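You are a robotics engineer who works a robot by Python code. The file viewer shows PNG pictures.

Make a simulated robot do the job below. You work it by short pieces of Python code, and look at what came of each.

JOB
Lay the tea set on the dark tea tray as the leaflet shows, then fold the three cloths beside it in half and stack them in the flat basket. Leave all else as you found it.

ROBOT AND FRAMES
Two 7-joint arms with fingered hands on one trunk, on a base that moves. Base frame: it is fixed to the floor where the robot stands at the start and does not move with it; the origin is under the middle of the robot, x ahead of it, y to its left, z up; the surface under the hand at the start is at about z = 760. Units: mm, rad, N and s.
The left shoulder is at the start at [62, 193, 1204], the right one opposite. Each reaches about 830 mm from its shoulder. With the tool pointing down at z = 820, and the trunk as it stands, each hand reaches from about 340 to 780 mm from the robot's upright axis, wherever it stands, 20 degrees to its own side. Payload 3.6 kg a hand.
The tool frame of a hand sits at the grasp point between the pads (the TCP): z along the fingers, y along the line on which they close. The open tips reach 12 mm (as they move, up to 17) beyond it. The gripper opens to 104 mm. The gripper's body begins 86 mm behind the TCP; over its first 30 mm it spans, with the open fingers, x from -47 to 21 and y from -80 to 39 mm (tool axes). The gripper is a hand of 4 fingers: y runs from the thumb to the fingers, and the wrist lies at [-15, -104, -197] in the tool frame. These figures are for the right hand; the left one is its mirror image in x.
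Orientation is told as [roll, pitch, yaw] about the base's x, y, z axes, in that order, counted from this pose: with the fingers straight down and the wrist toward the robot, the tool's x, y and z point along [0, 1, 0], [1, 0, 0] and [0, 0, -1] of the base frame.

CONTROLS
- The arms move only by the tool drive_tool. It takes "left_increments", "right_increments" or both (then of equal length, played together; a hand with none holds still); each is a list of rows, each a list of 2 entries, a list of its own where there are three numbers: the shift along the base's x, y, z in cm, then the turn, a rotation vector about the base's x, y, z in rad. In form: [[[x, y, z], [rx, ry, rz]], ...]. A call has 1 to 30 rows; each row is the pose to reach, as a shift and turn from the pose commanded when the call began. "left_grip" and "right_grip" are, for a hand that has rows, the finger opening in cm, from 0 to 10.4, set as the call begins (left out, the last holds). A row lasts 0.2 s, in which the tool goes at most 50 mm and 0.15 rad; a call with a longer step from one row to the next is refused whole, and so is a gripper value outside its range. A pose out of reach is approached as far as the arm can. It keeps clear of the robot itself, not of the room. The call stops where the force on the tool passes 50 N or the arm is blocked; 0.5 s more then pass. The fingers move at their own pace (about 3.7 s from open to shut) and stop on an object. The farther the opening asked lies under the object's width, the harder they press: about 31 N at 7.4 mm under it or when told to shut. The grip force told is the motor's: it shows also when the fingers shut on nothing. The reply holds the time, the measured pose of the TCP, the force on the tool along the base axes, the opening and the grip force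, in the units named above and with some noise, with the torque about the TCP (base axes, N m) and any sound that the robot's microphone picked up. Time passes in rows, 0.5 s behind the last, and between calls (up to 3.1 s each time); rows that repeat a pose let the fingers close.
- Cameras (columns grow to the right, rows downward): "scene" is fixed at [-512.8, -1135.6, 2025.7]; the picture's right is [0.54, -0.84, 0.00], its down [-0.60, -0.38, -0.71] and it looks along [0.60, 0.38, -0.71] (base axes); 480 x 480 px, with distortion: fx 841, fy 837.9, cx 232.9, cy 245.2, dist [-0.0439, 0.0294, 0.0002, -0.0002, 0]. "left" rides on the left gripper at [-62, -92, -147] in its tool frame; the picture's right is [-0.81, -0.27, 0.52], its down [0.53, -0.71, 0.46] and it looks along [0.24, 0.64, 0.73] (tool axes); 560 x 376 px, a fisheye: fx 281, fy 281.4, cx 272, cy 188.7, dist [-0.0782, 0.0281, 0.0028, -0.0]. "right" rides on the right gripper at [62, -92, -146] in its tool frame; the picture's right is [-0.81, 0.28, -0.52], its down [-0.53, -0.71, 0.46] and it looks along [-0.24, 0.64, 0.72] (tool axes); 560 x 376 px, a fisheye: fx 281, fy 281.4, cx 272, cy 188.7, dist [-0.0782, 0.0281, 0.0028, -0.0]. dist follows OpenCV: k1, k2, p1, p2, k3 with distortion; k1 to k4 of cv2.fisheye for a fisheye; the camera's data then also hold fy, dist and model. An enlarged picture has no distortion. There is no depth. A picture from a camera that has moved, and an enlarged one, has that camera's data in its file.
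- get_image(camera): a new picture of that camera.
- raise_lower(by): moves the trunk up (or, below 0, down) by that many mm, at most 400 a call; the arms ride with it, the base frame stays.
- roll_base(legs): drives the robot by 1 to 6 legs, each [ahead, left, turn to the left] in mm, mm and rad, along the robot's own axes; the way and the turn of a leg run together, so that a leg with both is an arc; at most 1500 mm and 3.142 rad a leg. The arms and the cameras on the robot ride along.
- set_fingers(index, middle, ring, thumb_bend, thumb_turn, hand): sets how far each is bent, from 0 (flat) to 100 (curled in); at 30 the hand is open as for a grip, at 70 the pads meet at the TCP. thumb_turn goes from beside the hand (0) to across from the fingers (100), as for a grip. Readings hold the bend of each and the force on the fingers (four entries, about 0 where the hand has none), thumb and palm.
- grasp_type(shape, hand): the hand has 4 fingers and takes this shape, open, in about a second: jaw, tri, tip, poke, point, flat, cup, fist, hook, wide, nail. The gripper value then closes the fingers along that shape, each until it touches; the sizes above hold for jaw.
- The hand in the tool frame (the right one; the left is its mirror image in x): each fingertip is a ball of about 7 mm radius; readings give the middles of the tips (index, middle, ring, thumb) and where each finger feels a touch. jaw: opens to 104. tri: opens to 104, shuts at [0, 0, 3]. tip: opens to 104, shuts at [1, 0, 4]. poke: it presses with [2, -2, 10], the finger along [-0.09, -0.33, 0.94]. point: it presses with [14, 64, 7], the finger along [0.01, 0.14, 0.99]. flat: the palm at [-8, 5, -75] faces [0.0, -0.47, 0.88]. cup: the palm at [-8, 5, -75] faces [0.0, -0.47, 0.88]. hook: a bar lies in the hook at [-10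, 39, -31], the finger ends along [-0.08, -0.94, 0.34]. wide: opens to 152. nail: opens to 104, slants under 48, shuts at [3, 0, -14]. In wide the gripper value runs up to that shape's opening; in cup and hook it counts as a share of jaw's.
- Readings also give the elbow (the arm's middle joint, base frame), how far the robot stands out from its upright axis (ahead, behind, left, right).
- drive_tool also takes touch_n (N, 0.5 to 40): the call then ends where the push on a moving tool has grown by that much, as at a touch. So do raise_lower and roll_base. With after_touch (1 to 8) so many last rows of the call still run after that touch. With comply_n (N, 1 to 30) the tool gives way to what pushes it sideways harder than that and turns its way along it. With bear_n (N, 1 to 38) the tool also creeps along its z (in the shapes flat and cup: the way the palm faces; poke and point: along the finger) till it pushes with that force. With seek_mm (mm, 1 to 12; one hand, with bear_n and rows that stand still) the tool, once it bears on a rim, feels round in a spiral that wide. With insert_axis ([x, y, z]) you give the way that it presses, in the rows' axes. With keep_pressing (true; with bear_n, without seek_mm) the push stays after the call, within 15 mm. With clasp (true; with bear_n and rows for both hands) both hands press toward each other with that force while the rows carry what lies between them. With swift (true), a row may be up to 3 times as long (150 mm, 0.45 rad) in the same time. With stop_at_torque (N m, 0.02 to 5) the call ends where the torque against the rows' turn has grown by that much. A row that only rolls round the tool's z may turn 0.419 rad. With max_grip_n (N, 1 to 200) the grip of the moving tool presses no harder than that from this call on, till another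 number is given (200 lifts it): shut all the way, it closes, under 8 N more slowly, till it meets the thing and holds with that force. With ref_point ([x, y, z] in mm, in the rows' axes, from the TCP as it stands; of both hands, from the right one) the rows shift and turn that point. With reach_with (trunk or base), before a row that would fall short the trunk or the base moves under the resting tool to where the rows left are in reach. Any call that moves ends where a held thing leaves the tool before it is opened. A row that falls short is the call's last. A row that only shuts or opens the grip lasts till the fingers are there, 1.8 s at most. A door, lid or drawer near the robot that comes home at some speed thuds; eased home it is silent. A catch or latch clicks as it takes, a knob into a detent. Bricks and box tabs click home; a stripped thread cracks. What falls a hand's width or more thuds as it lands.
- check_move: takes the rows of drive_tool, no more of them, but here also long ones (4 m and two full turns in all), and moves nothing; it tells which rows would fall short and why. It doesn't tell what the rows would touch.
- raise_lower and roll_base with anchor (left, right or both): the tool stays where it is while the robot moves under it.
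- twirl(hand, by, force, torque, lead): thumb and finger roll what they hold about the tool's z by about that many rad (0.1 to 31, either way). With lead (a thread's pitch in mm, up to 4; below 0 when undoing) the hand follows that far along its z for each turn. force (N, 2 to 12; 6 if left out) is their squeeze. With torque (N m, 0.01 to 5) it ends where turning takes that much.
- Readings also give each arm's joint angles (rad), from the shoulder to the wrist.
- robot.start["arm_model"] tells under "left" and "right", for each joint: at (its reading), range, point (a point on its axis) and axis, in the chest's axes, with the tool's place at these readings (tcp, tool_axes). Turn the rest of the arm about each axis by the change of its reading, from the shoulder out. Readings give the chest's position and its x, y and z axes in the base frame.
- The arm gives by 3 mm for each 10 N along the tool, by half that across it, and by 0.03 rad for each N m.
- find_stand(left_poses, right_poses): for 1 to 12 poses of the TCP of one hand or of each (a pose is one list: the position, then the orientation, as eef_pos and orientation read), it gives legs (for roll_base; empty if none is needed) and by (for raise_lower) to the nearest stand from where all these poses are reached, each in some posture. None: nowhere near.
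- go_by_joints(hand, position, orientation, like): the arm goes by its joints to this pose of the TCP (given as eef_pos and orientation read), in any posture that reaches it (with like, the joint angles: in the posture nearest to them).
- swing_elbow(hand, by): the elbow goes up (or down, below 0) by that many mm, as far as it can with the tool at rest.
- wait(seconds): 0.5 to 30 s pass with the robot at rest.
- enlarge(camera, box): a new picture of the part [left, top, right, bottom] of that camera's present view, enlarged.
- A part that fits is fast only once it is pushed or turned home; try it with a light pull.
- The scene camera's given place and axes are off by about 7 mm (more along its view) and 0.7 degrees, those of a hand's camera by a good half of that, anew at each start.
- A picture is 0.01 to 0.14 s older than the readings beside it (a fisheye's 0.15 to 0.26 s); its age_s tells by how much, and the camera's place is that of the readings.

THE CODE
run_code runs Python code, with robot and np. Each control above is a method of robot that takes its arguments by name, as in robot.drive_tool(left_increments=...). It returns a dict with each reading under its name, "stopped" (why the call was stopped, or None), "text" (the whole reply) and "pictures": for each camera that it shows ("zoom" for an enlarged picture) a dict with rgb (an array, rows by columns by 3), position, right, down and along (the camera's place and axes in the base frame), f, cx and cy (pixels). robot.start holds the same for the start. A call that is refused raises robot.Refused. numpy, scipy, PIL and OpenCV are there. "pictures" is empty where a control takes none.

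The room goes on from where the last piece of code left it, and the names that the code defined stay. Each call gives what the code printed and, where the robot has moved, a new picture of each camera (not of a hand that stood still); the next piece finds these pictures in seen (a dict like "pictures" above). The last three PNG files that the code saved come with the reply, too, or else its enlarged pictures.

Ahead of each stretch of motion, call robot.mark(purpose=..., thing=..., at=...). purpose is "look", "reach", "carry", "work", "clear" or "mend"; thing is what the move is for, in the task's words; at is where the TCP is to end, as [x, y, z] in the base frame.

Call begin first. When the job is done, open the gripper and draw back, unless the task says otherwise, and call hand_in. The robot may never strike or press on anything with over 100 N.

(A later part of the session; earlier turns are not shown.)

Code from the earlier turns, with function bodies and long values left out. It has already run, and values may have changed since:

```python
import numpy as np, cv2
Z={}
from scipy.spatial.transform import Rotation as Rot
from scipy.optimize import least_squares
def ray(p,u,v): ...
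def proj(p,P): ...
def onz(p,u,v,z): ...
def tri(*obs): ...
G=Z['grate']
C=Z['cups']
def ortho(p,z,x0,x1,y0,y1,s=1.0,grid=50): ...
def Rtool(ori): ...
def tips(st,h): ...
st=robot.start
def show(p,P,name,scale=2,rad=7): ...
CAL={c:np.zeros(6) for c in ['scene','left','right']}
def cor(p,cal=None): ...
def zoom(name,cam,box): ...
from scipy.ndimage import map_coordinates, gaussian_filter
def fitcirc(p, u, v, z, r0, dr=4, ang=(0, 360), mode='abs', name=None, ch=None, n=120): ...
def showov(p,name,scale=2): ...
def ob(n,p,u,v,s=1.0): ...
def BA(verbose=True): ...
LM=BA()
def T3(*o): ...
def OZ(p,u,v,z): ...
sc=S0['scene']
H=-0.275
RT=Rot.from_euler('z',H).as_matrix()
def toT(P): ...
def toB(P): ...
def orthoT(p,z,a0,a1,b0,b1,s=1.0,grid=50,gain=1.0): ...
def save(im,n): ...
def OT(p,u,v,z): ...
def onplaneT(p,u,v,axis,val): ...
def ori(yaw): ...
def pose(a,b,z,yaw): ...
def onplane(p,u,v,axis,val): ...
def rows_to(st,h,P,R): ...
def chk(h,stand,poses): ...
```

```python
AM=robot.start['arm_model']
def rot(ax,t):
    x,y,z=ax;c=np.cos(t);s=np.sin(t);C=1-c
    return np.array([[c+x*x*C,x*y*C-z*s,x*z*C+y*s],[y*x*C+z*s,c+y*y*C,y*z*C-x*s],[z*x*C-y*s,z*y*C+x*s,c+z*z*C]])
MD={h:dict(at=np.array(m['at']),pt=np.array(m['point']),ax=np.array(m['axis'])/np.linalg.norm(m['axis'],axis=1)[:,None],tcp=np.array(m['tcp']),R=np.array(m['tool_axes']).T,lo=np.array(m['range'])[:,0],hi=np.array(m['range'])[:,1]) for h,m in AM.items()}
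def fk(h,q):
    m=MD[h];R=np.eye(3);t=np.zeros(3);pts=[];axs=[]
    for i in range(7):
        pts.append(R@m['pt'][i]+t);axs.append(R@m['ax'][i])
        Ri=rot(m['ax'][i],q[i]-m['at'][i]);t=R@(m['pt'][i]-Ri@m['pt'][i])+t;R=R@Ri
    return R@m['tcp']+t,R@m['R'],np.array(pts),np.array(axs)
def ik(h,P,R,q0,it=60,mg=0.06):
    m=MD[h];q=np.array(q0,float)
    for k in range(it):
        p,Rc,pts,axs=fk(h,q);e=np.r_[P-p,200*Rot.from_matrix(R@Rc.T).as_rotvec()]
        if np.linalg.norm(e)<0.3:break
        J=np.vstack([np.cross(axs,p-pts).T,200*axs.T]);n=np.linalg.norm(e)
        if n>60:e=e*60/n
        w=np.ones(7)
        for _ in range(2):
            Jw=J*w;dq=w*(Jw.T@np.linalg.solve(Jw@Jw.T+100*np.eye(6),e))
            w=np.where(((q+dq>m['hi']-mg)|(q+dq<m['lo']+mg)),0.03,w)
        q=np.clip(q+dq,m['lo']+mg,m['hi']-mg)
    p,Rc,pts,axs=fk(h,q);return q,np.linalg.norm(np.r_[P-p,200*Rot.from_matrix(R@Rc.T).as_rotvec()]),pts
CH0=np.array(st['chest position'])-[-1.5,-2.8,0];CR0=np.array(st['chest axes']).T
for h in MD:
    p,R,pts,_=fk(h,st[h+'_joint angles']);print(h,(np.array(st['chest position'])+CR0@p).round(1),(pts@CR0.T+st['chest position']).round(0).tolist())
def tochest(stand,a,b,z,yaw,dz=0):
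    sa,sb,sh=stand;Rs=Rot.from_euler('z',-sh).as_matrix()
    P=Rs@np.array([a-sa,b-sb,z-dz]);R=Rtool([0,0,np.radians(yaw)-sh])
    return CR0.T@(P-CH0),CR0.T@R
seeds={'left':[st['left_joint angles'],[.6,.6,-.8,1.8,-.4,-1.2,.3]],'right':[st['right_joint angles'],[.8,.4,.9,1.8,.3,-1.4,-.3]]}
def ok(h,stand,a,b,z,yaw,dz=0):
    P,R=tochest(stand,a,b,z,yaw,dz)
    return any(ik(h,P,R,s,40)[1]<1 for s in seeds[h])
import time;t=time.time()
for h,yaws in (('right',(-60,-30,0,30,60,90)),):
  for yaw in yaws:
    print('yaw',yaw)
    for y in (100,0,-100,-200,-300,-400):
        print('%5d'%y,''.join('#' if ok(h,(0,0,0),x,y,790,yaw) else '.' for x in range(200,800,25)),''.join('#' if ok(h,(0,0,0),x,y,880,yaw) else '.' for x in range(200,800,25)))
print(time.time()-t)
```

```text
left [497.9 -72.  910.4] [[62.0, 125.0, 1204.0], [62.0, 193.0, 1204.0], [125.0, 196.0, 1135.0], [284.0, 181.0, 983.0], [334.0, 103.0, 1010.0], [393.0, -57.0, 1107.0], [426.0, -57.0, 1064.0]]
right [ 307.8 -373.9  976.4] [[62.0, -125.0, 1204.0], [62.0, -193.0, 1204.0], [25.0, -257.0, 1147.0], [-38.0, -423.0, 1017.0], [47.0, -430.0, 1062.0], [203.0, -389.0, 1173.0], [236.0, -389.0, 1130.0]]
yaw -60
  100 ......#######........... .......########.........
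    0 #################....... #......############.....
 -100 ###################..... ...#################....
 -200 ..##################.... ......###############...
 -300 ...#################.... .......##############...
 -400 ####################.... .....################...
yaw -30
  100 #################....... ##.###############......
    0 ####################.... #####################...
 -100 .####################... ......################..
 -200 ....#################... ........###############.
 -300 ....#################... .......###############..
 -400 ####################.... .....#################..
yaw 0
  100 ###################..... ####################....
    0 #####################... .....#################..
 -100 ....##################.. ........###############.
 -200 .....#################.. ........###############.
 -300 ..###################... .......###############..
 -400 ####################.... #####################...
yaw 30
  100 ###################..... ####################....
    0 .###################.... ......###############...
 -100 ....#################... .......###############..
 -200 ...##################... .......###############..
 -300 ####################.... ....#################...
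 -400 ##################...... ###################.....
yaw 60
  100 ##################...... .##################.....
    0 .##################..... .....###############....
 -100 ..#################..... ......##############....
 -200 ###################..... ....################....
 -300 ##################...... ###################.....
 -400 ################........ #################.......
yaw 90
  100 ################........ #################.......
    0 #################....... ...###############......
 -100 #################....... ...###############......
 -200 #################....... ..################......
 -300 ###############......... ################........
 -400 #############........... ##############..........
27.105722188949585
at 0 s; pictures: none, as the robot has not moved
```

```python
def chk2(stand,L=None,R=None):
    sa,sb,sh=stand;Rs=Rot.from_euler('z',-sh).as_matrix()
    base=np.array([st['robot x, y, heading'][0],st['robot x, y, heading'][1],0])
    kw={}
    for h,poses in (('left',L),('right',R)):
        if poses: kw[h+'_increments']=[rows_to(st,h,base+Rs@np.array([a-sa,b-sb,z]),Rtool([0,0,np.radians(y)-sh])) for a,b,z,y in poses]
    r=robot.check_move(**kw);print(stand,[l[:330] for l in r['text'].split('\n') if 'fingertips' not in l])
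for stand in [(85,-310,-0.25),(95,-290,-0.2)]:
    chk2(stand,L=[(530,-318,880,-90),(530,-318,812,-90),(530,-318,880,-90),(844,-58,880,-10),(844,-58,812,-10),(566,-409,900,-50),(566,-409,850,-50),(696,-273,785,-50),(563,-224,880,-50)])
    chk2(stand,L=[(855,-215,860,-10),(855,-215,790,-10),(464,-406,920,-90),(464,-406,835,-90),(461,-215,835,-90)])
    R=[(480,-620,930,-30),(547,-663,880,-50),(547,-663,788,-50),(547,-663,880,-50),(563,-224,900,40),(563,-224,826,40),(700,-650,880,-50),(700,-650,775,-50),(566,-409,890,0)]
    chk2(stand,L=[(600,50,930,-30)]*len(R),R=R)
    R=[(541,-566,850,20),(541,-566,773,20),(461,-215,880,70),(461,-215,813,70),(416,-547,850,50),(416,-547,773,50),(462,-311,850,60),(416,-648,773,40),(464,-406,880,60),(464,-406,813,60)]
    chk2(stand,L=[(600,50,930,-30)]*len(R),R=R)
print('side table',OT(sc,415,480,750),OT(sc,465,432,750),OT(sc,470,415,850))
```

```text
(85, -310, -0.25) ['every row is in reach']
(85, -310, -0.25) ['every row is in reach']
(85, -310, -0.25) ['right hand would fall short: row 1 (row 1: joint 4 at its end (1 is at the shoulder); short by 220.0 mm and 0.262 rad; the last pose is in reach with the trunk moved by -100.0 mm; with reach_with the robot looks for a place from which the rows are in reach)']
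(85, -310, -0.25) ['every row is in reach']
(95, -290, -0.2) ['every row is in reach']
(95, -290, -0.2) ['every row is in reach']
(95, -290, -0.2) ['right hand would fall short: row 1 (row 1: joint 4 at its end (1 is at the shoulder); short by 171.0 mm and 0.297 rad; the last pose is in reach with the trunk moved by 50.0 mm; with reach_with the robot looks for a place from which the rows are in reach)']
(95, -290, -0.2) ['every row is in reach']
side table [ 506.7 -884.7  750. ] [ 644.6 -882.   750. ] [ 611.7 -894.1  850. ]
at 0 s; pictures: scene
```

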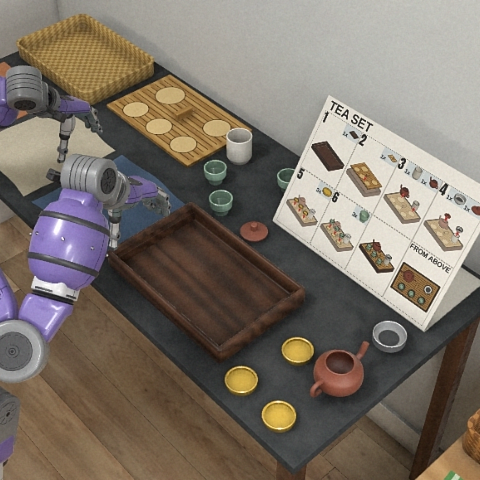

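```python
ST={'s':robot.start}
def upd(r):
    s=dict(ST['s']);s.update({k:v for k,v in r.items()});ST['s']=s;return r
def where(h):
    s=ST['s'];return toT(s[h+'_eef_pos']),np.degrees(np.array(s[h+'_orientation'])-[0,0,H]).round(1)
def rep(h=None,tips_=False):
    s=ST['s'];x,y,t=s['robot x, y, heading']
    print('t',s['time_s'],'stop:',s['stopped'],'| base',toT([x,y,0])[:2],round(t-H,3),'chest',toT(s['chest position']),'trunk',s.get('trunk travel left (down, up)'))
    for k in ([h] if h else ['left','right']):
        p,o=where(k);print(' ',k,p,o,'F',s[k+'_wrist_force'],'M',s[k+'_torque'],'w',s[k+'_gripper_width'],'g',s[k+'_gripper_force'],'ff',s[k+'_finger forces'],'elbow',toT(s[k+'_elbow']))
        if tips_: print('   tips',s[k+'_fingertips'],'q',s[k+'_joint angles'])
    for l in s['text'].split('\n'):
        if 'sound' in l.lower() or 'heard' in l.lower() or 'short' in l.lower(): print('  !',l)
def RT_(yaw,pitch=0,roll=0):
    # yaw in the table's frame; pitch and roll about the hand's own level axes, in degrees
    return Rtool([np.radians(roll),np.radians(pitch),H+np.radians(yaw)])
def curve(h,wps,blend=40):
    s=ST['s'];p0=np.array(s[h+'_eef_pos']);o0=np.array(s[h+'_orientation'],float)
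    K=[np.r_[p0,o0]]
    for w in wps:
        w=list(w)+[0]*(6-len(w));K.append(np.r_[toB(w[:3]),np.radians(w[5]),np.radians(w[4]),H+np.radians(w[3])])
    K=np.array(K);W=np.array([1,1,1,300,300,300.]);pts=[K[0]]
    bl=blend if hasattr(blend,'__len__') else [blend]*len(K)
    for i in range(1,len(K)-1):
        d0=np.linalg.norm((K[i]-K[i-1])*W)+1e-6;d1=np.linalg.norm((K[i+1]-K[i])*W)+1e-6
        A=K[i]+(K[i-1]-K[i])*min(bl[i-1]/d0,0.5);B=K[i]+(K[i+1]-K[i])*min(bl[i-1]/d1,0.5)
        pts+=list(np.linspace(pts[-1],A,30)[1:])
        pts+=[(1-t)**2*A+2*t*(1-t)*K[i]+t*t*B for t in np.linspace(0,1,20)[1:]]
    pts+=list(np.linspace(pts[-1],K[-1],30)[1:]);pts=np.array(pts)
    return pts
def plan(h,wps,v=38,w=0.12,blend=40,n=None,ease=(2,3)):
    pts=curve(h,wps,blend)
    d=np.maximum(np.linalg.norm(np.diff(pts[:,:3],axis=0),axis=1)/v,np.linalg.norm(np.diff(pts[:,3:],axis=0),axis=1)/w)+1e-9
    S=np.r_[0,np.cumsum(d)]
    def prof(n): k=np.arange(n)+.5;return np.minimum(1,np.minimum((k+.3)/max(ease[0],1e-3),(n-k+.2)/max(ease[1],1e-3)))
    if n is None:
        n=1
        while prof(n).sum()<S[-1]: n+=1
    t=np.cumsum(prof(n));t=t/t[-1]*S[-1]
    return np.stack([np.interp(t,S,pts[:,j]) for j in range(6)],1)
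def torows(h,Q):
    s=ST['s'];return [[[round(float(x),3) for x in r] for r in rows_to(s,h,q[:3],Rtool(q[3:]))[:1]]+[[round(float(x),5) for x in rows_to(s,h,q[:3],Rtool(q[3:]))[1]]] for q in Q]
def go(L=None,R=None,lg=None,rg=None,v=38,w=0.12,blend=40,hold=0,ease=(2,3),check=True,dry=False,**kw):
    P={h:x for h,x in(('left',L),('right',R)) if x}
    n=max(len(plan(h,x,v,w,blend,None,ease)) for h,x in P.items())
    a={}
    for h,x in P.items():
        rows=torows(h,plan(h,x,v,w,blend,n,ease));a[h+'_increments']=rows+[rows[-1]]*hold
    if n+hold>30: raise Exception('too many rows %d'%(n+hold))
    if check or dry:
        t=robot.check_move(**a)['text'].split('\n')
        if dry: print(n,'rows',[l[:400] for l in t if 'fingertips' not in l]);return
        if 'every row is in reach' not in t[0]: raise Exception(str(t))
    if lg is not None:a['left_grip']=lg/10
    if rg is not None:a['right_grip']=rg/10
    r=upd(robot.drive_tool(**a,**kw));return r
def still(h,n,g=None,**kw):
    a={h+'_increments':[[[0,0,0],[0,0,0]]]*n}
    if g is not None:a[h+'_grip']=g/10
    return upd(robot.drive_tool(**a,**kw))
def mark(p,t,at): robot.mark(purpose=p,thing=t,at=[round(float(x),1) for x in toB(at[:3])])
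def leg(a,b,hd):
    x,y,t=ST['s']['robot x, y, heading'];d=toB([a,b,0])[:2]-[x,y];c,s=np.cos(t),np.sin(t)
    d=np.array([c*d[0]+s*d[1],-s*d[0]+c*d[1]]);th=H+hd-t
    if abs(th)>1e-4:
        V=np.array([[np.sin(th),-(1-np.cos(th))],[1-np.cos(th),np.sin(th)]])/th;d=np.linalg.solve(V,d)
    return [round(float(d[0]),1),round(float(d[1]),1),round(float(th),4)]
mark('reach','slatted top of the tea tray',(835,150,784))
lg_=leg(200,30,-0.25);print(lg_)
r=upd(robot.roll_base(legs=[lg_]));print(r['text']);rep()
```

```text
[203.4, 31.0, -0.524]
time_s: 2.1
left_eef_pos: [594.5, -341.5, 910.4]
left_orientation: [0.0, -0.002, -0.539]
left_wrist_force: [0.0, 0.3, 0.4]
left_torque: [-0.02, 0.03, -0.02]
left_gripper_width: 103.8
left_gripper_force: 0.0
left_shape: jaw
left_bend: [30.0, 30.0, 30.0, 30.0, 97.0]
left_finger forces: [0.0, 0.0, 0.1, 0.0, 0.0, 0.1]
left_fingertips: [[-6.7, 59.2, 3.2], [10.7, 59.2, 4.4], [28.2, 59.6, -0.1], [0.3, -59.4, 1.5]]
left_joint angles: [1.171, 0.04, -0.965, 1.77, 0.099, -1.785, 0.984]
left_elbow: [541.0, -15.0, 983.0]
right_eef_pos: [276.6, -503.8, 976.6]
right_orientation: [0.0, -0.002, -0.538]
right_wrist_force: [0.1, -0.3, -0.1]
right_torque: [0.04, 0.0, 0.02]
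right_gripper_width: 103.8
right_gripper_force: 0.1
right_shape: jaw
right_bend: [30.0, 30.0, 30.0, 30.0, 97.0]
right_finger forces: [0.0, 0.1, 0.0, 0.0, 0.2, 0.1]
right_fingertips: [[5.8, 57.8, 3.3], [-10.6, 59.6, 3.8], [-27.7, 59.5, 0.4], [-0.2, -59.0, 2.2]]
right_joint angles: [-0.138, 0.754, 0.922, 2.506, 1.1, -1.546, 0.206]
right_elbow: [-45.0, -369.0, 1017.0]
trunk travel left (down, up): [-435.0, 101.0]
robot x, y, heading: [204.5, -27.2, -0.544]
stands out: [570.0, 260.0, 260.0, 500.0]
chest position: [241.5, -47.1, 1212.5]
chest axes: [[0.7788, -0.4647, -0.4213], [0.5124, 0.8587, -0.0001], [0.3618, -0.2158, 0.9069]]
t 2.1 stop: None | base [204.2  29.4] -0.269 chest [ 245.2   20.2 1212.5] trunk [-435.0, 101.0]
  left [ 664.9 -167.2  910.4] [  0.   -0.1 -15.1] F [0.0, 0.3, 0.4] M [-0.02, 0.03, -0.02] w 103.8 g 0.0 ff [0.0, 0.0, 0.1, 0.0, 0.0, 0.1] elbow [524.7 132.5 983. ]
  right [ 403.  -409.8  976.6] [  0.   -0.1 -15.1] F [0.1, -0.3, -0.1] M [0.04, 0.0, 0.02] w 103.8 g 0.1 ff [0.0, 0.1, 0.0, 0.0, 0.2, 0.1] elbow [  56.9 -367.4 1017. ]
at 2 s; pictures: scene, right, left
```

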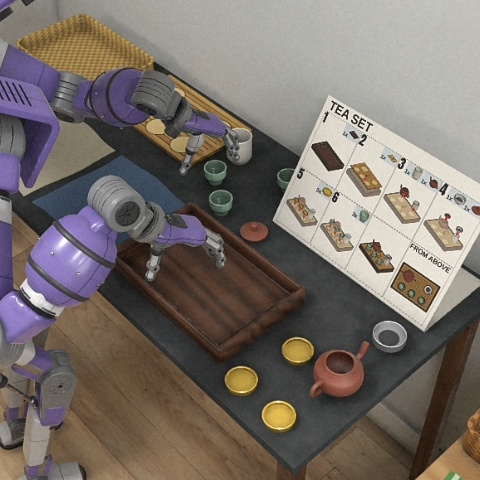

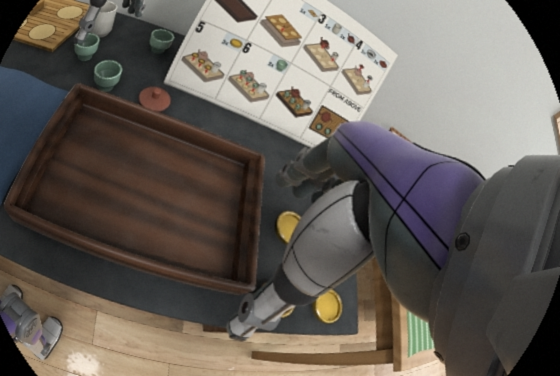

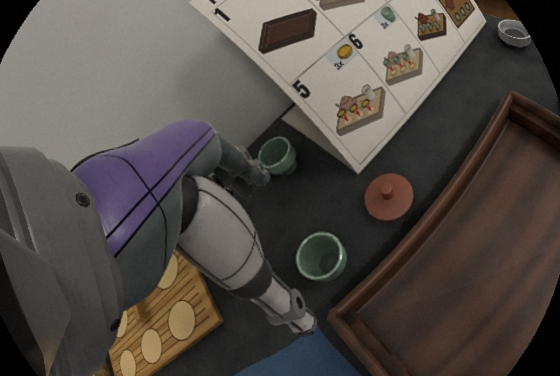

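```python
def snap(name,cam):
    p=robot.get_image(camera=cam)['pictures'][cam];p['cam']=cam;Z[name]=p;return p
snap('r1full','right');snap('l1full','left')
zoom('r1a','right',[0,70,180,250]);zoom('r1b','right',[170,130,340,300]);zoom('l1a','left',[255,130,445,350])
```

```text
at 2 s; pictures: 072_zoom.png, 073_zoom.png, 074_zoom.png
```

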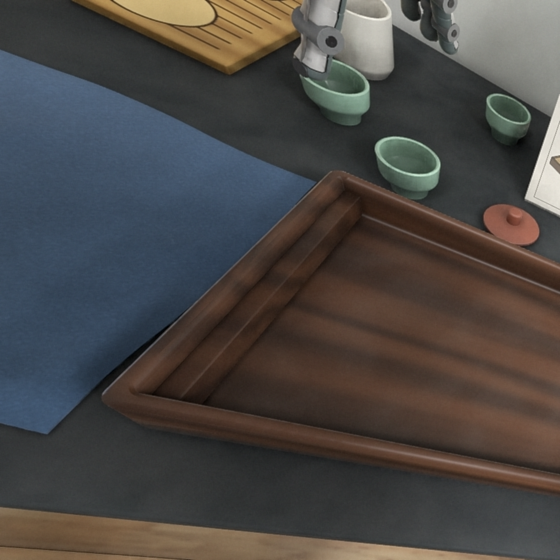

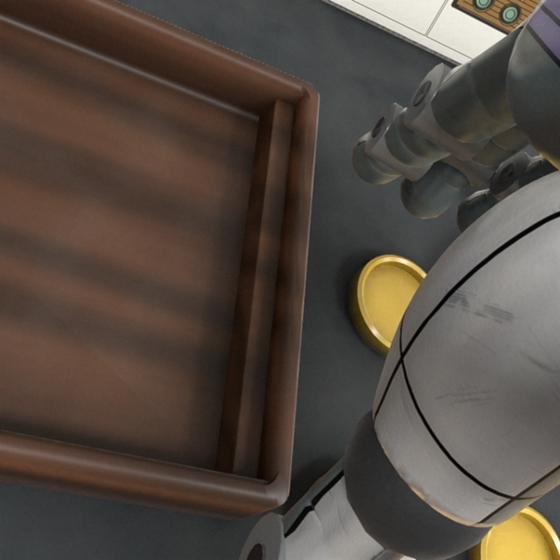

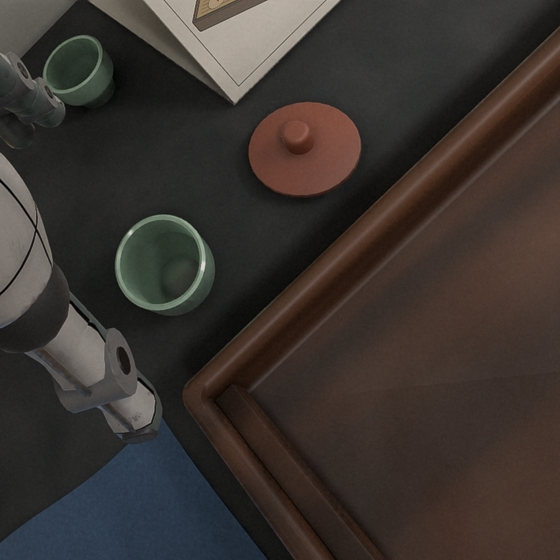

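```python
def addcirc(n,p,P,r0,dr=3,mode='fall',s=1.0,ang=(0,360)):
    u,v=proj(cor(p),P)[0];uv,c,r=fitcirc(p,u,v,P[2],r0,dr,ang=ang,mode=mode,name=n);ob(n,p,*uv,s);return toT([c[0],c[1],P[2]]),r
zoom('l1b','left',[100,240,240,376]);zoom('l1c','left',[480,0,560,130])
for n in('cupB','cupC'):
    for k in('r1a','l1a'): addcirc(n,Z[k],LM[n],26)
for n,r0 in(('dR',32),('dM',32),('dL',32)): addcirc(n,Z['l1b'],LM[n],r0,s=0.7)
ob('leafL',Z['l1a'],234,103,1.5)
for k in('r1a','l1a','cups'): addcirc('lid',Z[k],toB([696,-273,768]),30,5,mode='fall')
ob('knob',Z['l1a'],295,132,2);ob('knob',Z['r1a'],515,211,2);ob('knob',C,236,385,2)
ob('ledgeFL',Z['T1'],267,134,2);ob('ledgeFL',Z['R2'],508,137,2);ob('ledgeFL',Z['l1a'],233,383,2);ob('ledgeFL',Z['r1a'],361,200,2)
ob('ledgeFR',Z['T2'],330,210,2);ob('ledgeFR',Z['r1b'],276,98,2)
LM=BA()
for n in LM: print(n,toT(LM[n]))
save(np.vstack([orthoT(Z['r1a'],787,390,670,-330,-110,2.5,20,1.6)]),'a.png')
save(np.vstack([orthoT(Z['r1b'],787,390,670,-520,-300,2.5,20,1.6)]),'b.png')
save(np.vstack([orthoT(Z['l1a'],787,500,780,-330,-110,2.5,20,1.6)]),'c.png')
```

```text
cupB c [ 619.6 -349.4] z 799.631119225472 r 26.2 res 0.26 px [408.5 156. ]
cupB c [ 619.9 -351.1] z 799.631119225472 r 26.2 res 0.08 px [157.9 260.1]
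cupC c [ 767.2 -437.1] z 799.1055467147185 r 26.7 res 0.65 px [509.1 108.7]
cupC c [ 766.8 -439.2] z 799.1055467147185 r 26.2 res 0.29 px [71.4 63.2]
dR c [ 759.9 -148.2] z 771.0347049873136 r 32.2 res 0.12 px [382.9 237.3]
dM c [785.9 -55.9] z 771.0794789198105 r 32.2 res 0.16 px [267.5 349.3]
dL c [811.9  36.7] z 771.0753593326573 r 32.2 res 0.18 px [155.5 457.9]
lid c [ 598.3 -450.2] z 768.0 r 30.3 res 0.24 px [512.  223.7]
lid c [ 597.7 -452.2] z 768.0 r 30.2 res 0.10 px [301.1 146.5]
lid c [ 597.2 -450.8] z 768.0 r 30.0 res 0.16 px [235.6 409.4]
scene [-6.  -2.9  5.3] [-0.12 -0.65 -0.32]
left [-2.8 -1.2 -3.2] [ 0.22 -0.08 -0.06]
right [ 0.5 -1.7  0.2] [-0.06 -0.04 -0.36]
{'cloth': np.float64(760.3), 'grate': np.float64(771.7)}
blueFL [657.4 -42.5 760.3] [1.5, 0.6, 1.1]
blueFR [ 591.7 -283.   760.3] [0.4, 0.4]
blueNL [413.1  25.4 760.3] [0.1, 0.4]
blueNR [ 349.2 -216.7  760.3] [0.2, 0.2]
creamFR [660.8 -18.2 760.3] [0.3, 0.7, 1.0]
creamNR [418.2  53.5 760.3] [0.6, 0.0]
cupA [ 698.8 -282.5  800.8] [0.1, 0.1, 0.2]
cupB [ 619.3 -350.9  800.5] [0.2, 0.1, 0.3, 1.1, 0.3]
cupC [ 764.7 -437.8  800.9] [0.2, 0.4, 0.7, 0.7]
dL [809.2  34.  771.7] [0.2, 0.4, 0.1]
dM [783.7 -57.7 771.7] [0.1, 0.1, 0.2, 0.1]
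dP [905.2  -2.9 771.7] [0.2, 0.2, 0.2]
dR [ 758.2 -149.2  771.6] [0.1, 0.3, 0.3, 0.2]
dW [ 855.3 -181.2  771.7] [0.0, 0.1, 0.1]
knob [ 596.6 -451.   790.1] [0.2, 0.4, 0.2]
leafL [ 651.4 -465.3  764.8] [0.4, 0.1, 0.5]
ledgeFL [ 559.4 -322.5  788.7] [0.6, 0.1, 0.2, 1.2]
ledgeFR [ 482.  -619.2  789.2] [0.2, 0.4]
lid [ 596.9 -451.2  770.3] [0.7, 0.4, 0.1]
pitT [ 796.3 -284.8  828.9] [0.1, 0.0, 0.2]
potT [ 348.4 -786.6  822.5] [0.1, 0.1]
sau1 [ 368.4 -691.6  771.5] [0.0, 0.1]
sau2 [ 253.8 -639.5  771.3] [0.0, 0.0]
[('lth', 0.2), ('lin', 0.8), ('lring', 0.5), ('rth', 0.8), ('rring', 0.3), ('lth', 2.1), ('lin', 0.6), ('lring', 0.5)]
blueFL [644.3 137.6 760.3]
blueFR [ 646.3 -111.7  760.3]
blueNL [390.6 136.6 760.3]
blueNR [ 394.9 -113.7  760.3]
creamFR [640.9 162.  760.3]
creamNR [388.  165.  760.3]
cupA [749.2 -82.1 800.8]
cupB [ 691.3 -169.6  800.5]
cupC [ 854.9 -213.7  800.9]
dL [769.5 252.4 771.7]
dM [769.9 157.3 771.7]
dP [871.9 243.  771.7]
dR [770.2  62.3 771.6]
dW [872.4  57.8 771.7]
knob [ 696.6 -272.   790.1]
leafL [ 753.3 -270.9  764.8]
ledgeFL [ 626.  -158.5  788.7]
ledgeFR [ 632.  -465.   789.2]
lid [ 697.  -272.1  770.3]
pitT [843.7 -57.8 828.9]
potT [ 548.9 -662.5  822.5]
sau1 [ 542.3 -565.5  771.5]
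sau2 [ 417.9 -546.5  771.3]
lth [441.1  50.3 908.4]
lin [557.2  75.5 906.9]
lring [548.2 109.2 910.2]
rth [ 341.2 -292.6  974.2]
rring [ 462.7 -286.9  976.2]
at 2 s; pictures: a.png, b.png, c.png
```

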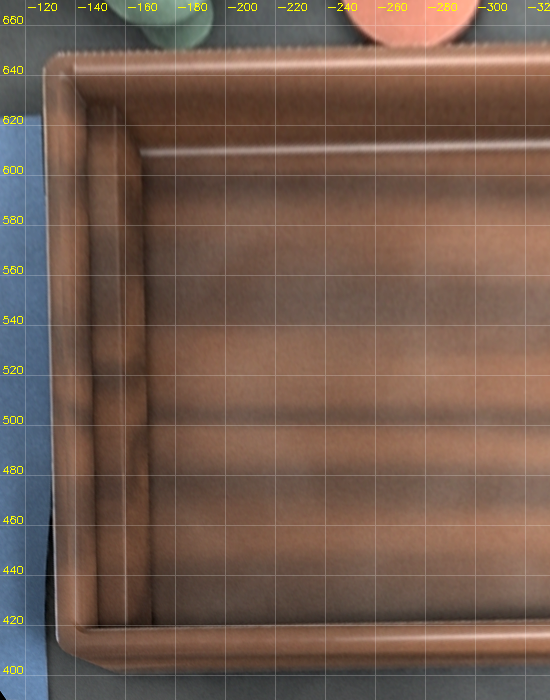

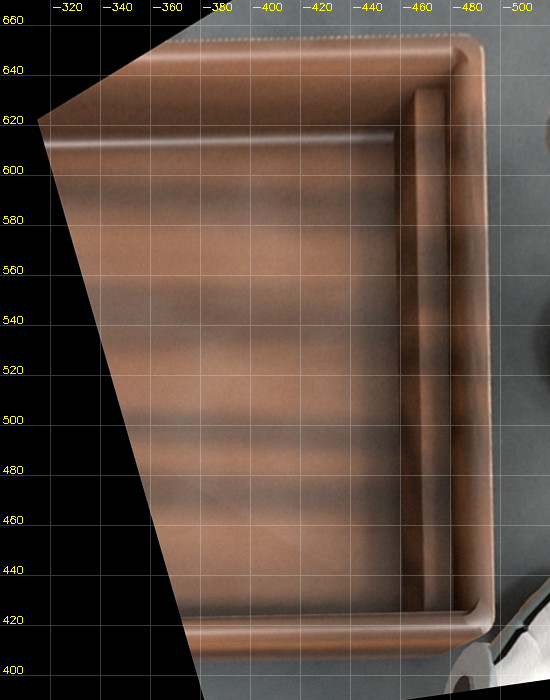

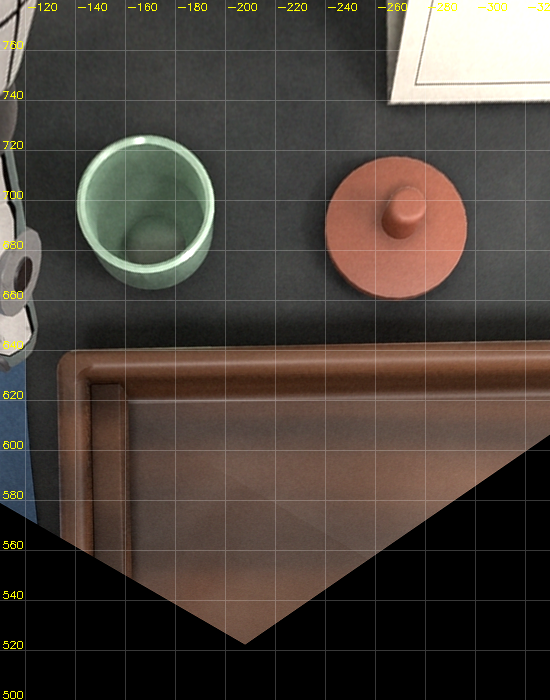

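```python
TRAY=np.array([523.6,-313.4]);TYAW=0.017
mark('reach','slatted top of the tea tray',(830,149.5,786))
go(L=[(830,149.5,890,-90),(830,149.5,815,-90)],lg=46,blend=60);rep('left',True)
```

```text
t 5.5 stop: None | base [201.6  31.3] -0.264 chest [ 246.4   20.  1212.5] trunk [-435.0, 101.0]
  left [831.  148.8 814.1] [  0.1  -0.1 -90.1] F [0.0, 0.1, -0.1] M [-0.02, 0.01, 0.01] w 46.1 g 0.0 ff [0.0, 0.1, 0.0, 0.1, 0.0, 0.0] elbow [ 563.6  307.6 1047. ]
   tips [[-6.2, 30.2, 4.2], [11.4, 30.4, 4.3], [27.3, 30.9, 0.7], [0.3, -30.5, 3.2]] q [1.281, 0.62, -0.635, 0.878, 1.494, -1.367, -1.395]
at 5 s; pictures: scene, left
```

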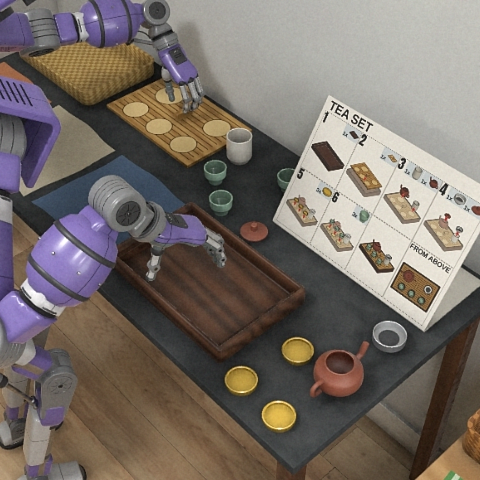

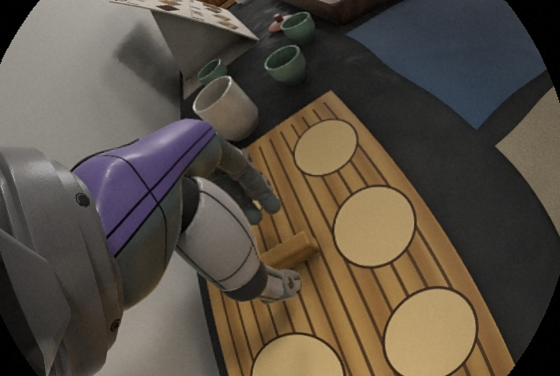

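```python
p=snap('l2full','left')
for n,r0 in(('dR',32),('dM',32),('dL',32)): addcirc(n,p,LM[n],r0,s=0.3)
ob('blueFL',p,476.5,128.5,0.7);ob('creamFR',p,494.5,146,0.7)
q=zoom('l2a','left',[180,0,340,150])
for n,r0 in(('pitT',30),('cupA',26),('cupB',26)): addcirc(n,q,LM[n],r0,s=1)
q=zoom('l2b','left',[230,180,350,310])
LM=BA(False);print({c:(CAL[c][:3].round(1),np.degrees(CAL[c][3:]).round(2)) for c in CAL})
for n in ['dL','dM','dR','dP','dW','pitT','cupA','cupB','cupC','lid','knob','ledgeFL','ledgeFR','blueFL']: print(n,toT(LM[n]))
s2=zoom('s2','scene',[145,60,225,140])
save(orthoT(q,771.7,780,900,100,200,6,10,1.3),'a.png')
show(cor(s2),tips(ST['s'],'left'),'b.png')
show(cor(q),tips(ST['s'],'left'),'c.png',scale=1)
```

```text
dR c [ 756.9 -152.4] z 771.6289113836232 r 31.6 res 0.22 px [324.2 145.4]
dM c [782.3 -61. ] z 771.6666436675589 r 31.7 res 0.16 px [373.  224.3]
dL c [807.5  30.3] z 771.6828192115064 r 31.7 res 0.13 px [430.3 334.9]
pitT c [ 794.5 -287.6] z 828.9170160679621 r 30.3 res 0.32 px [150.5 390.2]
cupA c [ 697.4 -284.9] z 800.8134762168701 r 26.1 res 0.27 px [353.7 275. ]
cupB c [ 617.9 -353.5] z 800.4859790463912 r 26.1 res 0.33 px [398.3 129.5]
{'scene': (array([-6.7, -3.2,  9.2]), array([-0.13, -0.66, -0.27])), 'left': (array([-2. , -1.1, -4.6]), array([ 0.25, -0.06, -0.04])), 'right': (array([ 0.4, -1.8,  0. ]), array([-0.1 , -0.03, -0.32]))}
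dL [767.8 249.9 773.2]
dM [768.2 155.3 773.1]
dR [768.5  60.7 773. ]
dP [869.9 240.6 773.2]
dW [870.2  56.  773.1]
pitT [841.5 -59.2 830.1]
cupA [747.5 -83.1 801.9]
cupB [ 689.7 -170.4  801.7]
cupC [ 852.3 -214.4  802.5]
lid [ 695.2 -272.7  771.8]
knob [ 694.9 -272.6  791.5]
ledgeFL [ 624.5 -159.3  790.1]
ledgeFR [ 630.6 -464.7  790.3]
blueFL [641.3 134.5 763.2]
b.png 243.4 309.1
b.png 277.2 292.5
b.png 307.7 270.6
b.png 163.8 235.9
c.png 199.9 105.2
c.png 126.5 151.2
c.png 51.1 183.2
c.png 269.1 419.1
at 5 s; pictures: a.png, b.png, c.png
```

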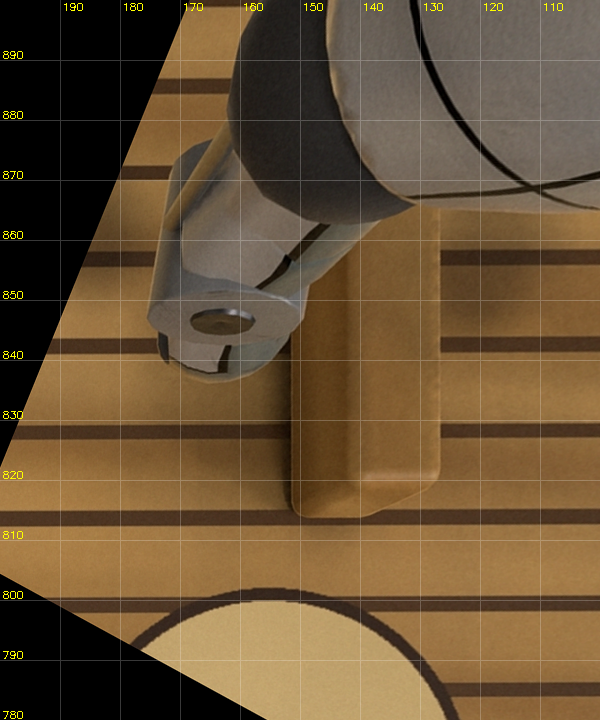

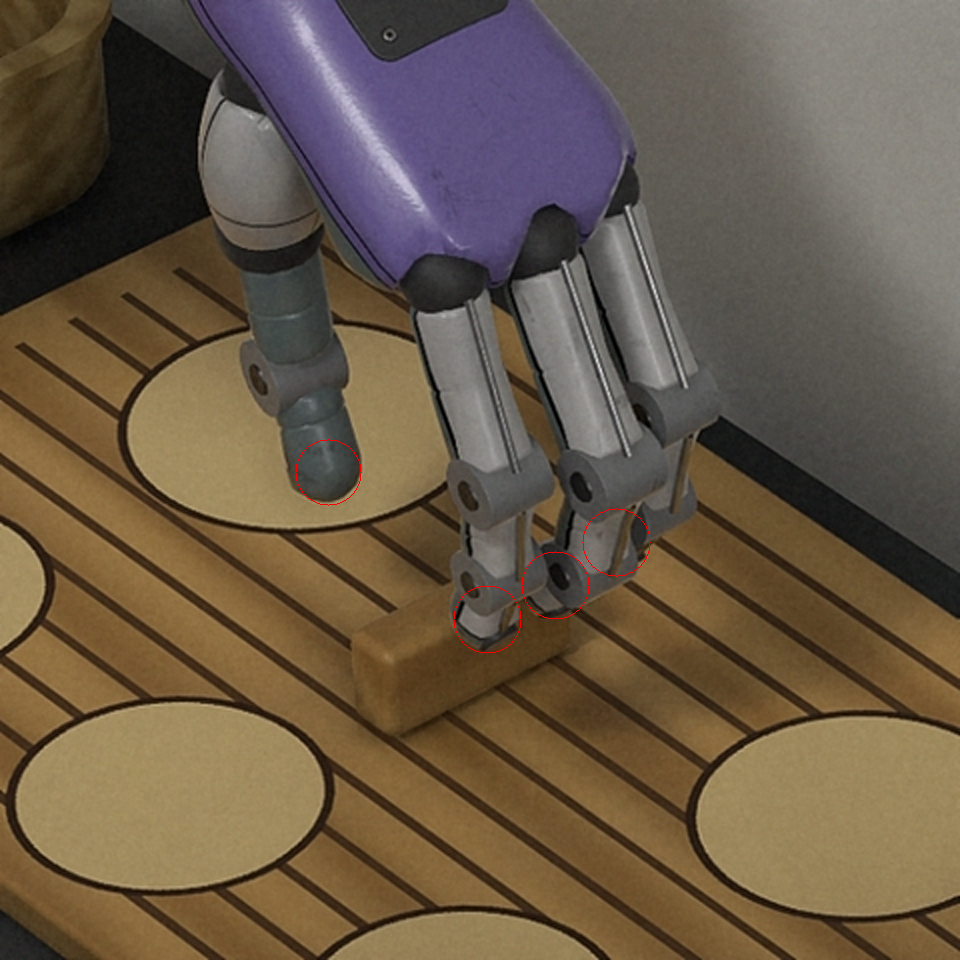

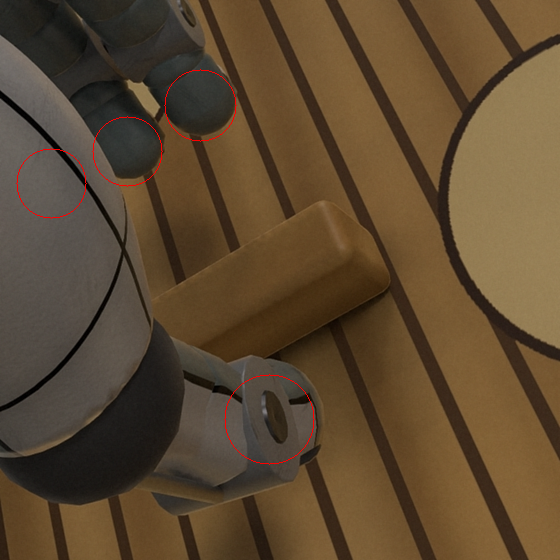

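```python
mark('reach','slatted top of the tea tray',(828,146.5,786))
go(L=[(828,146.5,786,-90)],v=16,ease=(1,2));rep('left')
still('left',1,g=0);rep('left',True)
```

```text
t 6.6 stop: None | base [201.6  31.3] -0.264 chest [ 246.6   19.8 1212.5] trunk [-435.0, 101.0]
  left [828.  146.9 786.7] [ -0.3   0.3 -90.1] F [-0.1, 0.3, 0.2] M [-0.03, -0.01, 0.02] w 46.1 g 0.0 ff [0.1, 0.0, 0.0, 0.0, 0.0, 0.1] elbow [ 563.7  296.2 1040. ]
t 8.9 stop: None | base [201.6  31.3] -0.264 chest [ 246.6   19.9 1212.4] trunk [-435.0, 101.0]
  left [827.9 147.  786.7] [ -0.3   0.2 -90.2] F [0.4, -0.5, -0.3] M [-0.11, -0.05, -0.05] w 7.8 g 31.2 ff [16.3, 8.9, 4.6, 0.1, 29.1, 0.0] elbow [ 563.7  296.2 1040. ]
   tips [[-6.1, 10.7, 4.2], [11.1, 11.5, 3.9], [27.1, 10.8, 1.1], [0.0, -12.0, 2.8]] q [1.271, 0.579, -0.639, 0.794, 1.482, -1.335, -1.457]
at 9 s; pictures: scene, left
```

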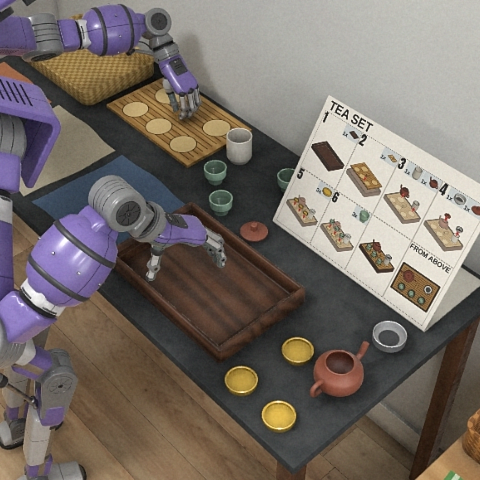

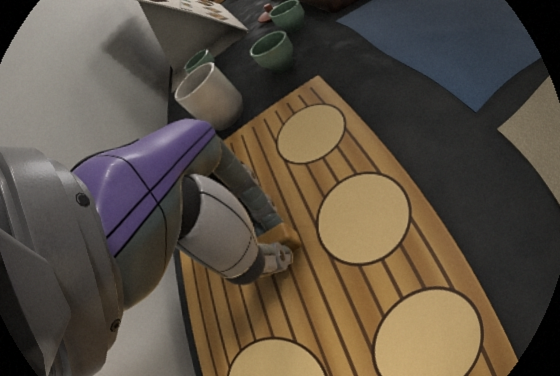

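```python
def discs(p,guess,names=('dR','dM','dL'),r0=31.8):
    out={}
    for n in names:
        P=guess[n];u,v=proj(cor(p),P)[0];uv,c,r=fitcirc(p,u,v,P[2],r0,4,mode='fall',name=n);out[n]=(uv,toT([c[0],c[1],P[2]]),r)
    return out
p=snap('l3full','left');D0=discs(p,LM);print(D0)
Pg0=np.array(ST['s']['left_eef_pos']);Rg0=Rtool(ST['s']['left_orientation'])
mark('carry','slatted top of the tea tray',(522.6,-322,816))
go(L=[(828,147,875,-90)],v=22,ease=(3,2));rep('left',True)
def carried(P):
    s=ST['s'];return np.array(s['left_eef_pos'])+Rtool(s['left_orientation'])@Rg0.T@(P-Pg0)
p=snap('l4full','left');D1=discs(p,{n:carried(LM[n]) for n in D0});print(D1)
```

```text
dR c [ 757.1 -149.4] z 773.0455616606771 r 31.6 res 0.22 px [309.2 131.3]
dM c [782.3 -58.2] z 773.1219918359526 r 31.7 res 0.12 px [362.  215.6]
dL c [807.6  32.8] z 773.2128406511642 r 31.6 res 0.15 px [427.8 343.2]
{'dR': (array([309.23276635, 131.32628881]), array([769.2,  61.8, 773. ]), np.float64(31.56746234774089)), 'dM': (array([362.02242927, 215.64358729]), array([768.7, 156.5, 773.1]), np.float64(31.65580309031348)), 'dL': (array([427.82061271, 343.20735002]), array([768.3, 250.9, 773.2]), np.float64(31.555114267846452))}
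t 10.7 stop: None | base [201.6  31.3] -0.264 chest [ 246.8   20.  1212.7] trunk [-435.0, 101.0]
  left [828.5 146.9 874.8] [  0.1  -0.1 -90.1] F [-0.1, 0.0, -2.8] M [-0.01, -0.01, 0.01] w 6.7 g 30.7 ff [18.6, 7.8, 3.1, 0.0, 29.6, 0.0] elbow [ 564.3  327.5 1064. ]
   tips [[-7.6, 10.9, 4.0], [9.8, 9.7, 4.1], [27.5, 7.8, -0.2], [-1.7, -11.9, 2.7]] q [1.318, 0.698, -0.637, 1.058, 1.522, -1.438, -1.237]
dR c [ 760.2 -154.5] z 861.1661898388727 r 31.9 res 0.35 px [304.6 131.1]
dM c [779.7 -61.2] z 860.764248925379 r 31.7 res 0.15 px [362.8 210.1]
dL c [804.9  33.9] z 860.3763854561073 r 32.5 res 0.83 px [433.1 341.4]
{'dR': (array([304.61873958, 131.10501904]), array([773.6,  57.7, 861.2]), np.float64(31.87723534122245)), 'dM': (array([362.82911855, 210.14501524]), array([767. , 152.9, 860.8]), np.float64(31.684597525365714)), 'dL': (array([433.06715041, 341.41866324]), array([765.4, 251.1, 860.4]), np.float64(32.45378611077445))}
at 11 s; pictures: scene, left
```

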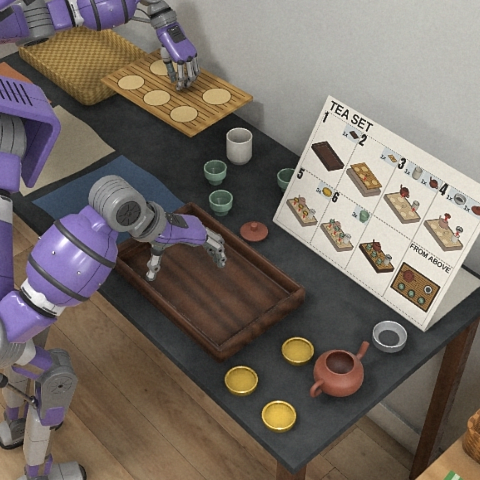

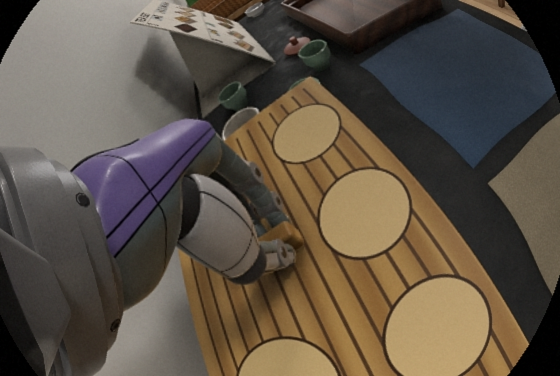

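```python
GM={'dL':(-59.4,94.8,31.9),'dM':(-59.4,0,31.9),'dR':(-59.4,-94.8,31.9),'dP':(42.3,85.3,37.9),'dW':(42.5,-99.4,33.9)}
def gratefit(pics,x0,names=None,wins=(6,3,1.5,1.2)):
    # x: a,b,z, rotation vector in the table's frame
    x=np.array(x0,float);th=np.linspace(0,2*np.pi,72,endpoint=False)
    for w in wins:
        Rg=Rot.from_rotvec(x[3:]).as_matrix();data=[]
        for p,nms in pics:
            q=cor(p);im=gaussian_filter(p['rgb'].astype(float),(.6,.6,0))
            for n in nms:
                ca,cb,r=GM[n];rs=np.linspace(r-w,r+w,31)
                Pl=np.stack([ca+np.outer(np.cos(th),rs),cb+np.outer(np.sin(th),rs),np.zeros((72,31))],-1).reshape(-1,3)
                uv=proj(q,toB(Pl@Rg.T+x[:3]))
                I=sum(map_coordinates(im[...,k],[uv[:,1],uv[:,0]],order=1,mode='nearest') for k in range(3)).reshape(72,31)
                k=(-np.gradient(I,axis=1)).argmax(1);uv=uv.reshape(72,31,2)[np.arange(72),k]
                okk=(uv[:,0]>2)&(uv[:,1]>2)&(uv[:,0]<im.shape[1]-3)&(uv[:,1]<im.shape[0]-3)&(k>0)&(k<30)
                D=np.array([ray(q,*u)[1] for u in uv[okk]])@RT
                data.append((np.array(q['position'])@RT,D,ca,cb,r))
        def f(y):
            Rg=Rot.from_rotvec(y[3:6]).as_matrix();o=[]
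            for c,D,ca,cb,r in data:
                cl=(c-y[:3])@Rg;Dl=D@Rg;P=cl+Dl*(-cl[2]/Dl[:,2])[:,None];o.append(np.hypot(P[:,0]-ca,P[:,1]-cb)-r)
            return np.concatenate(o)
        s=least_squares(f,x,loss='cauchy',f_scale=.4,x_scale=[1,1,1,.01,.01,.01]);x=s.x
    print('grate',x[:3].round(1),'deg',np.degrees(x[3:]).round(2),'res %.2f'%np.median(np.abs(s.fun)),len(s.fun));return x
s3=zoom('s3','scene',[95,25,260,150])
gratefit([(Z['l3full'],['dL','dM','dR','dP'])],[828,156,773,0,0,0])
gratefit([(G,list(GM))],[828,156,773,0,0,0])
xa=gratefit([(Z['l4full'],['dL','dM','dR','dP'])],[827,156,861,0,0,0.04])
xb=gratefit([(s3,['dL','dM','dR','dW'])],xa)
xc=gratefit([(s3,['dL','dM','dR','dW']),(Z['l4full'],['dL','dM','dR','dP'])],xa)
```

```text
grate [828.  156.1 772.4] deg [-0.16 -0.4   0.23] res 0.23 223
grate [827.6 155.4 772.9] deg [-0.01  0.07  0.09] res 0.20 353
grate [826.2 156.1 860.2] deg [-0.98 -1.1   3.9 ] res 0.16 228
grate [826.6 157.1 860. ] deg [-0.67 -0.45  3.97] res 0.21 285
grate [826.2 156.4 860.5] deg [-0.74 -0.52  3.86] res 0.24 513
at 11 s; pictures: 093_zoom.png
```

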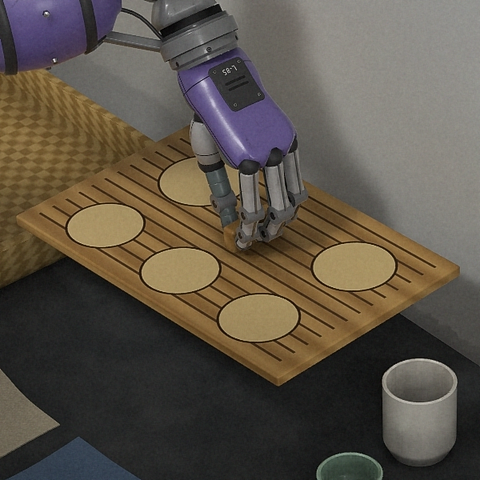

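```python
mark('carry','slatted top of the tea tray',(524,-323,816))
go(L=[(641,22,872,-93.7)],v=32,ease=(3,3));rep('left',True)
r=upd(robot.roll_base(legs=[leg(85,-310,-0.25)]));rep(None,True)
```

```text
t 13.1 stop: None | base [201.6  31.3] -0.264 chest [ 246.6   20.  1212.7] trunk [-435.0, 101.0]
  left [640.7  22.1 872.3] [  0.1   0.  -93.4] F [-0.1, 0.2, -3.0] M [-0.06, 0.0, 0.02] w 6.4 g 30.8 ff [17.3, 8.1, 2.7, 0.1, 27.9, 0.0] elbow [ 504.8  361.7 1014. ]
   tips [[-5.3, 11.5, 3.8], [11.1, 10.2, 3.5], [27.5, 7.8, -0.2], [-2.1, -12.1, 1.1]] q [0.981, 0.773, -0.7, 1.972, 1.299, -1.274, -0.572]
t 16.8 stop: None | base [  90.  -303.7] -0.248 chest [ 132.7 -314.  1212.6] trunk [-435.0, 101.0]
  left [ 526.9 -305.5  871.9] [  0.    0.  -92.5] F [0.0, 0.0, -2.7] M [-0.01, 0.0, 0.0] w 5.5 g 31.3 ff [16.6, 9.1, 4.1, 0.1, 29.9, 0.0] elbow [ 384.9   31.7 1014. ]
   tips [[-7.9, 10.0, 3.7], [11.1, 10.2, 3.5], [26.9, 9.6, 1.7], [0.1, -12.7, 2.7]] q [0.981, 0.773, -0.7, 1.97, 1.299, -1.274, -0.572]
  right [ 297.4 -741.3  976.4] [  0.   -0.1 -14. ] F [0.1, -0.6, 0.0] M [0.07, 0.01, 0.03] w 103.8 g 0.1 ff [0.0, 0.1, 0.0, 0.0, 0.0, 0.0] elbow [ -50.7 -704.2 1017. ]
   tips [[5.8, 57.8, 3.3], [-10.6, 59.6, 3.8], [-27.7, 59.5, 0.4], [-0.2, -59.0, 2.2]] q [-0.138, 0.754, 0.922, 2.506, 1.098, -1.546, 0.206]
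at 17 s; pictures: scene, right, left
```

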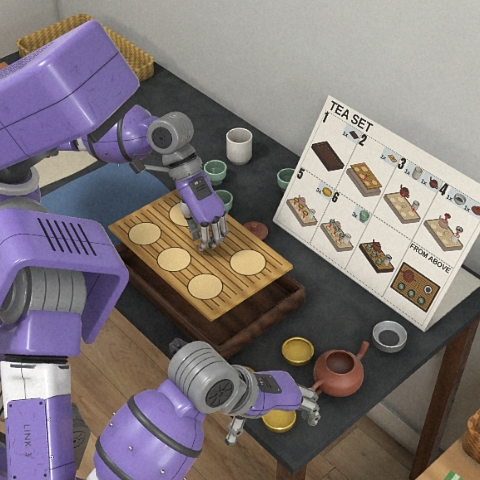

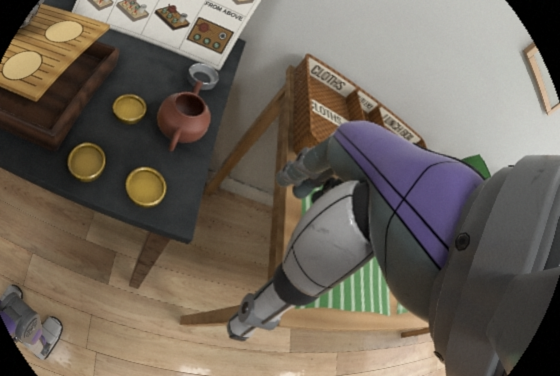

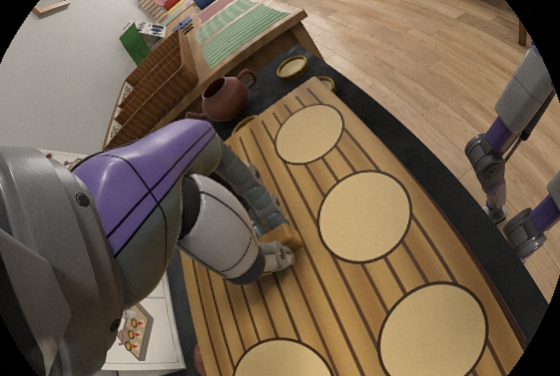

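```python
s4=zoom('s4','scene',[100,165,310,375]);l5=snap('l5full','left')
r2=zoom('r2a','right',[40,40,250,230]);r2b=zoom('r2b','right',[0,0,140,150])
x0=[526,-297,858,0,0,0]
xa=gratefit([(l5,['dL','dM','dR','dP'])],x0)
xb=gratefit([(s4,['dL','dM','dR','dW'])],xa)
xr=gratefit([(r2b,['dR','dW'])],xa)
xc=gratefit([(s4,['dL','dM','dR','dW']),(l5,['dL','dM','dR','dP']),(r2b,['dR','dW'])],xa)
for n,r0 in(('sau1',30),('sau2',30),('potT',27.5)): addcirc(n,r2,LM[n],r0,s=0.8)
for p in(r2,Z['saucers']): addcirc('sau3',p,toB([417,-647,772]),30,4,s=0.8)
for p in(r2,Z['pot']): addcirc('strT',p,toB([680,-670,780]),31,8,s=0.8)
LM=BA(False);print({c:(CAL[c][:3].round(1),np.degrees(CAL[c][3:]).round(2)) for c in CAL})
for n in ['sau1','sau2','sau3','potT','strT','pitT','cupA','cupB','cupC','lid','knob','ledgeFL','ledgeFR','blueFL']: print(n,toT(LM[n]))
showov(r2,'a.png');showov(Z['pot'],'b.png');save(s4['rgb'],'c.png')
```

```text
grate [ 526.1 -295.8  857.2] deg [-0.48 -0.54 -0.38] res 0.23 225
grate [ 527.  -293.   855.7] deg [-0.3   0.25 -0.38] res 0.18 288
grate [ 530.1 -294.2  855.5] deg [-0.11 -0.25 -0.77] res 0.18 137
grate [ 525.9 -294.8  857.8] deg [-0.38  0.22 -0.45] res 0.29 580
sau1 c [ 369.5 -692.5] z 772.5259959018364 r 30.0 res 0.24 px [342.3 281.5]
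sau2 c [ 255.1 -640.4] z 772.3544132031477 r 29.9 res 0.22 px [247.8 372.5]
potT c [ 350.5 -787.3] z 823.3864936253208 r 28.3 res 0.56 px [459.8 288.2]
sau3 c [ 227.  -737.1] z 772.0 r 30.0 res 0.21 px [385.8 420.5]
sau3 c [ 225.2 -735. ] z 772.0 r 29.9 res 0.08 px [274.8 358.1]
strT c [ 474.9 -821.9] z 780.0 r 31.3 res 0.74 px [476.2 244.2]
strT c [ 474.3 -825.5] z 780.0 r 29.7 res 0.55 px [372.9 140.2]
{'scene': (array([-4.7, -4.9,  8.2]), array([-0.18, -0.7 , -0.39])), 'left': (array([-2. , -1.5, -4.6]), array([ 0.18, -0.03, -0.09])), 'right': (array([ 1.4, -2.1, -1.1]), array([-0.15, -0.03, -0.47]))}
sau1 [ 541.6 -566.3  774. ]
sau2 [ 417.6 -547.5  773.9]
sau3 [ 416.4 -648.4  775. ]
potT [ 548.2 -662.8  825.3]
strT [ 687.  -662.9  773.5]
pitT [841.6 -59.1 830. ]
cupA [747.7 -83.2 801.8]
cupB [ 689.9 -170.5  801.6]
cupC [ 852.4 -214.5  802.4]
lid [ 695.5 -273.   771.8]
knob [ 695.1 -272.8  791.5]
ledgeFL [ 624.5 -159.7  790.2]
ledgeFR [ 631.2 -465.4  790.8]
blueFL [641.  134.3 763. ]
at 17 s; pictures: a.png, b.png, c.png
```

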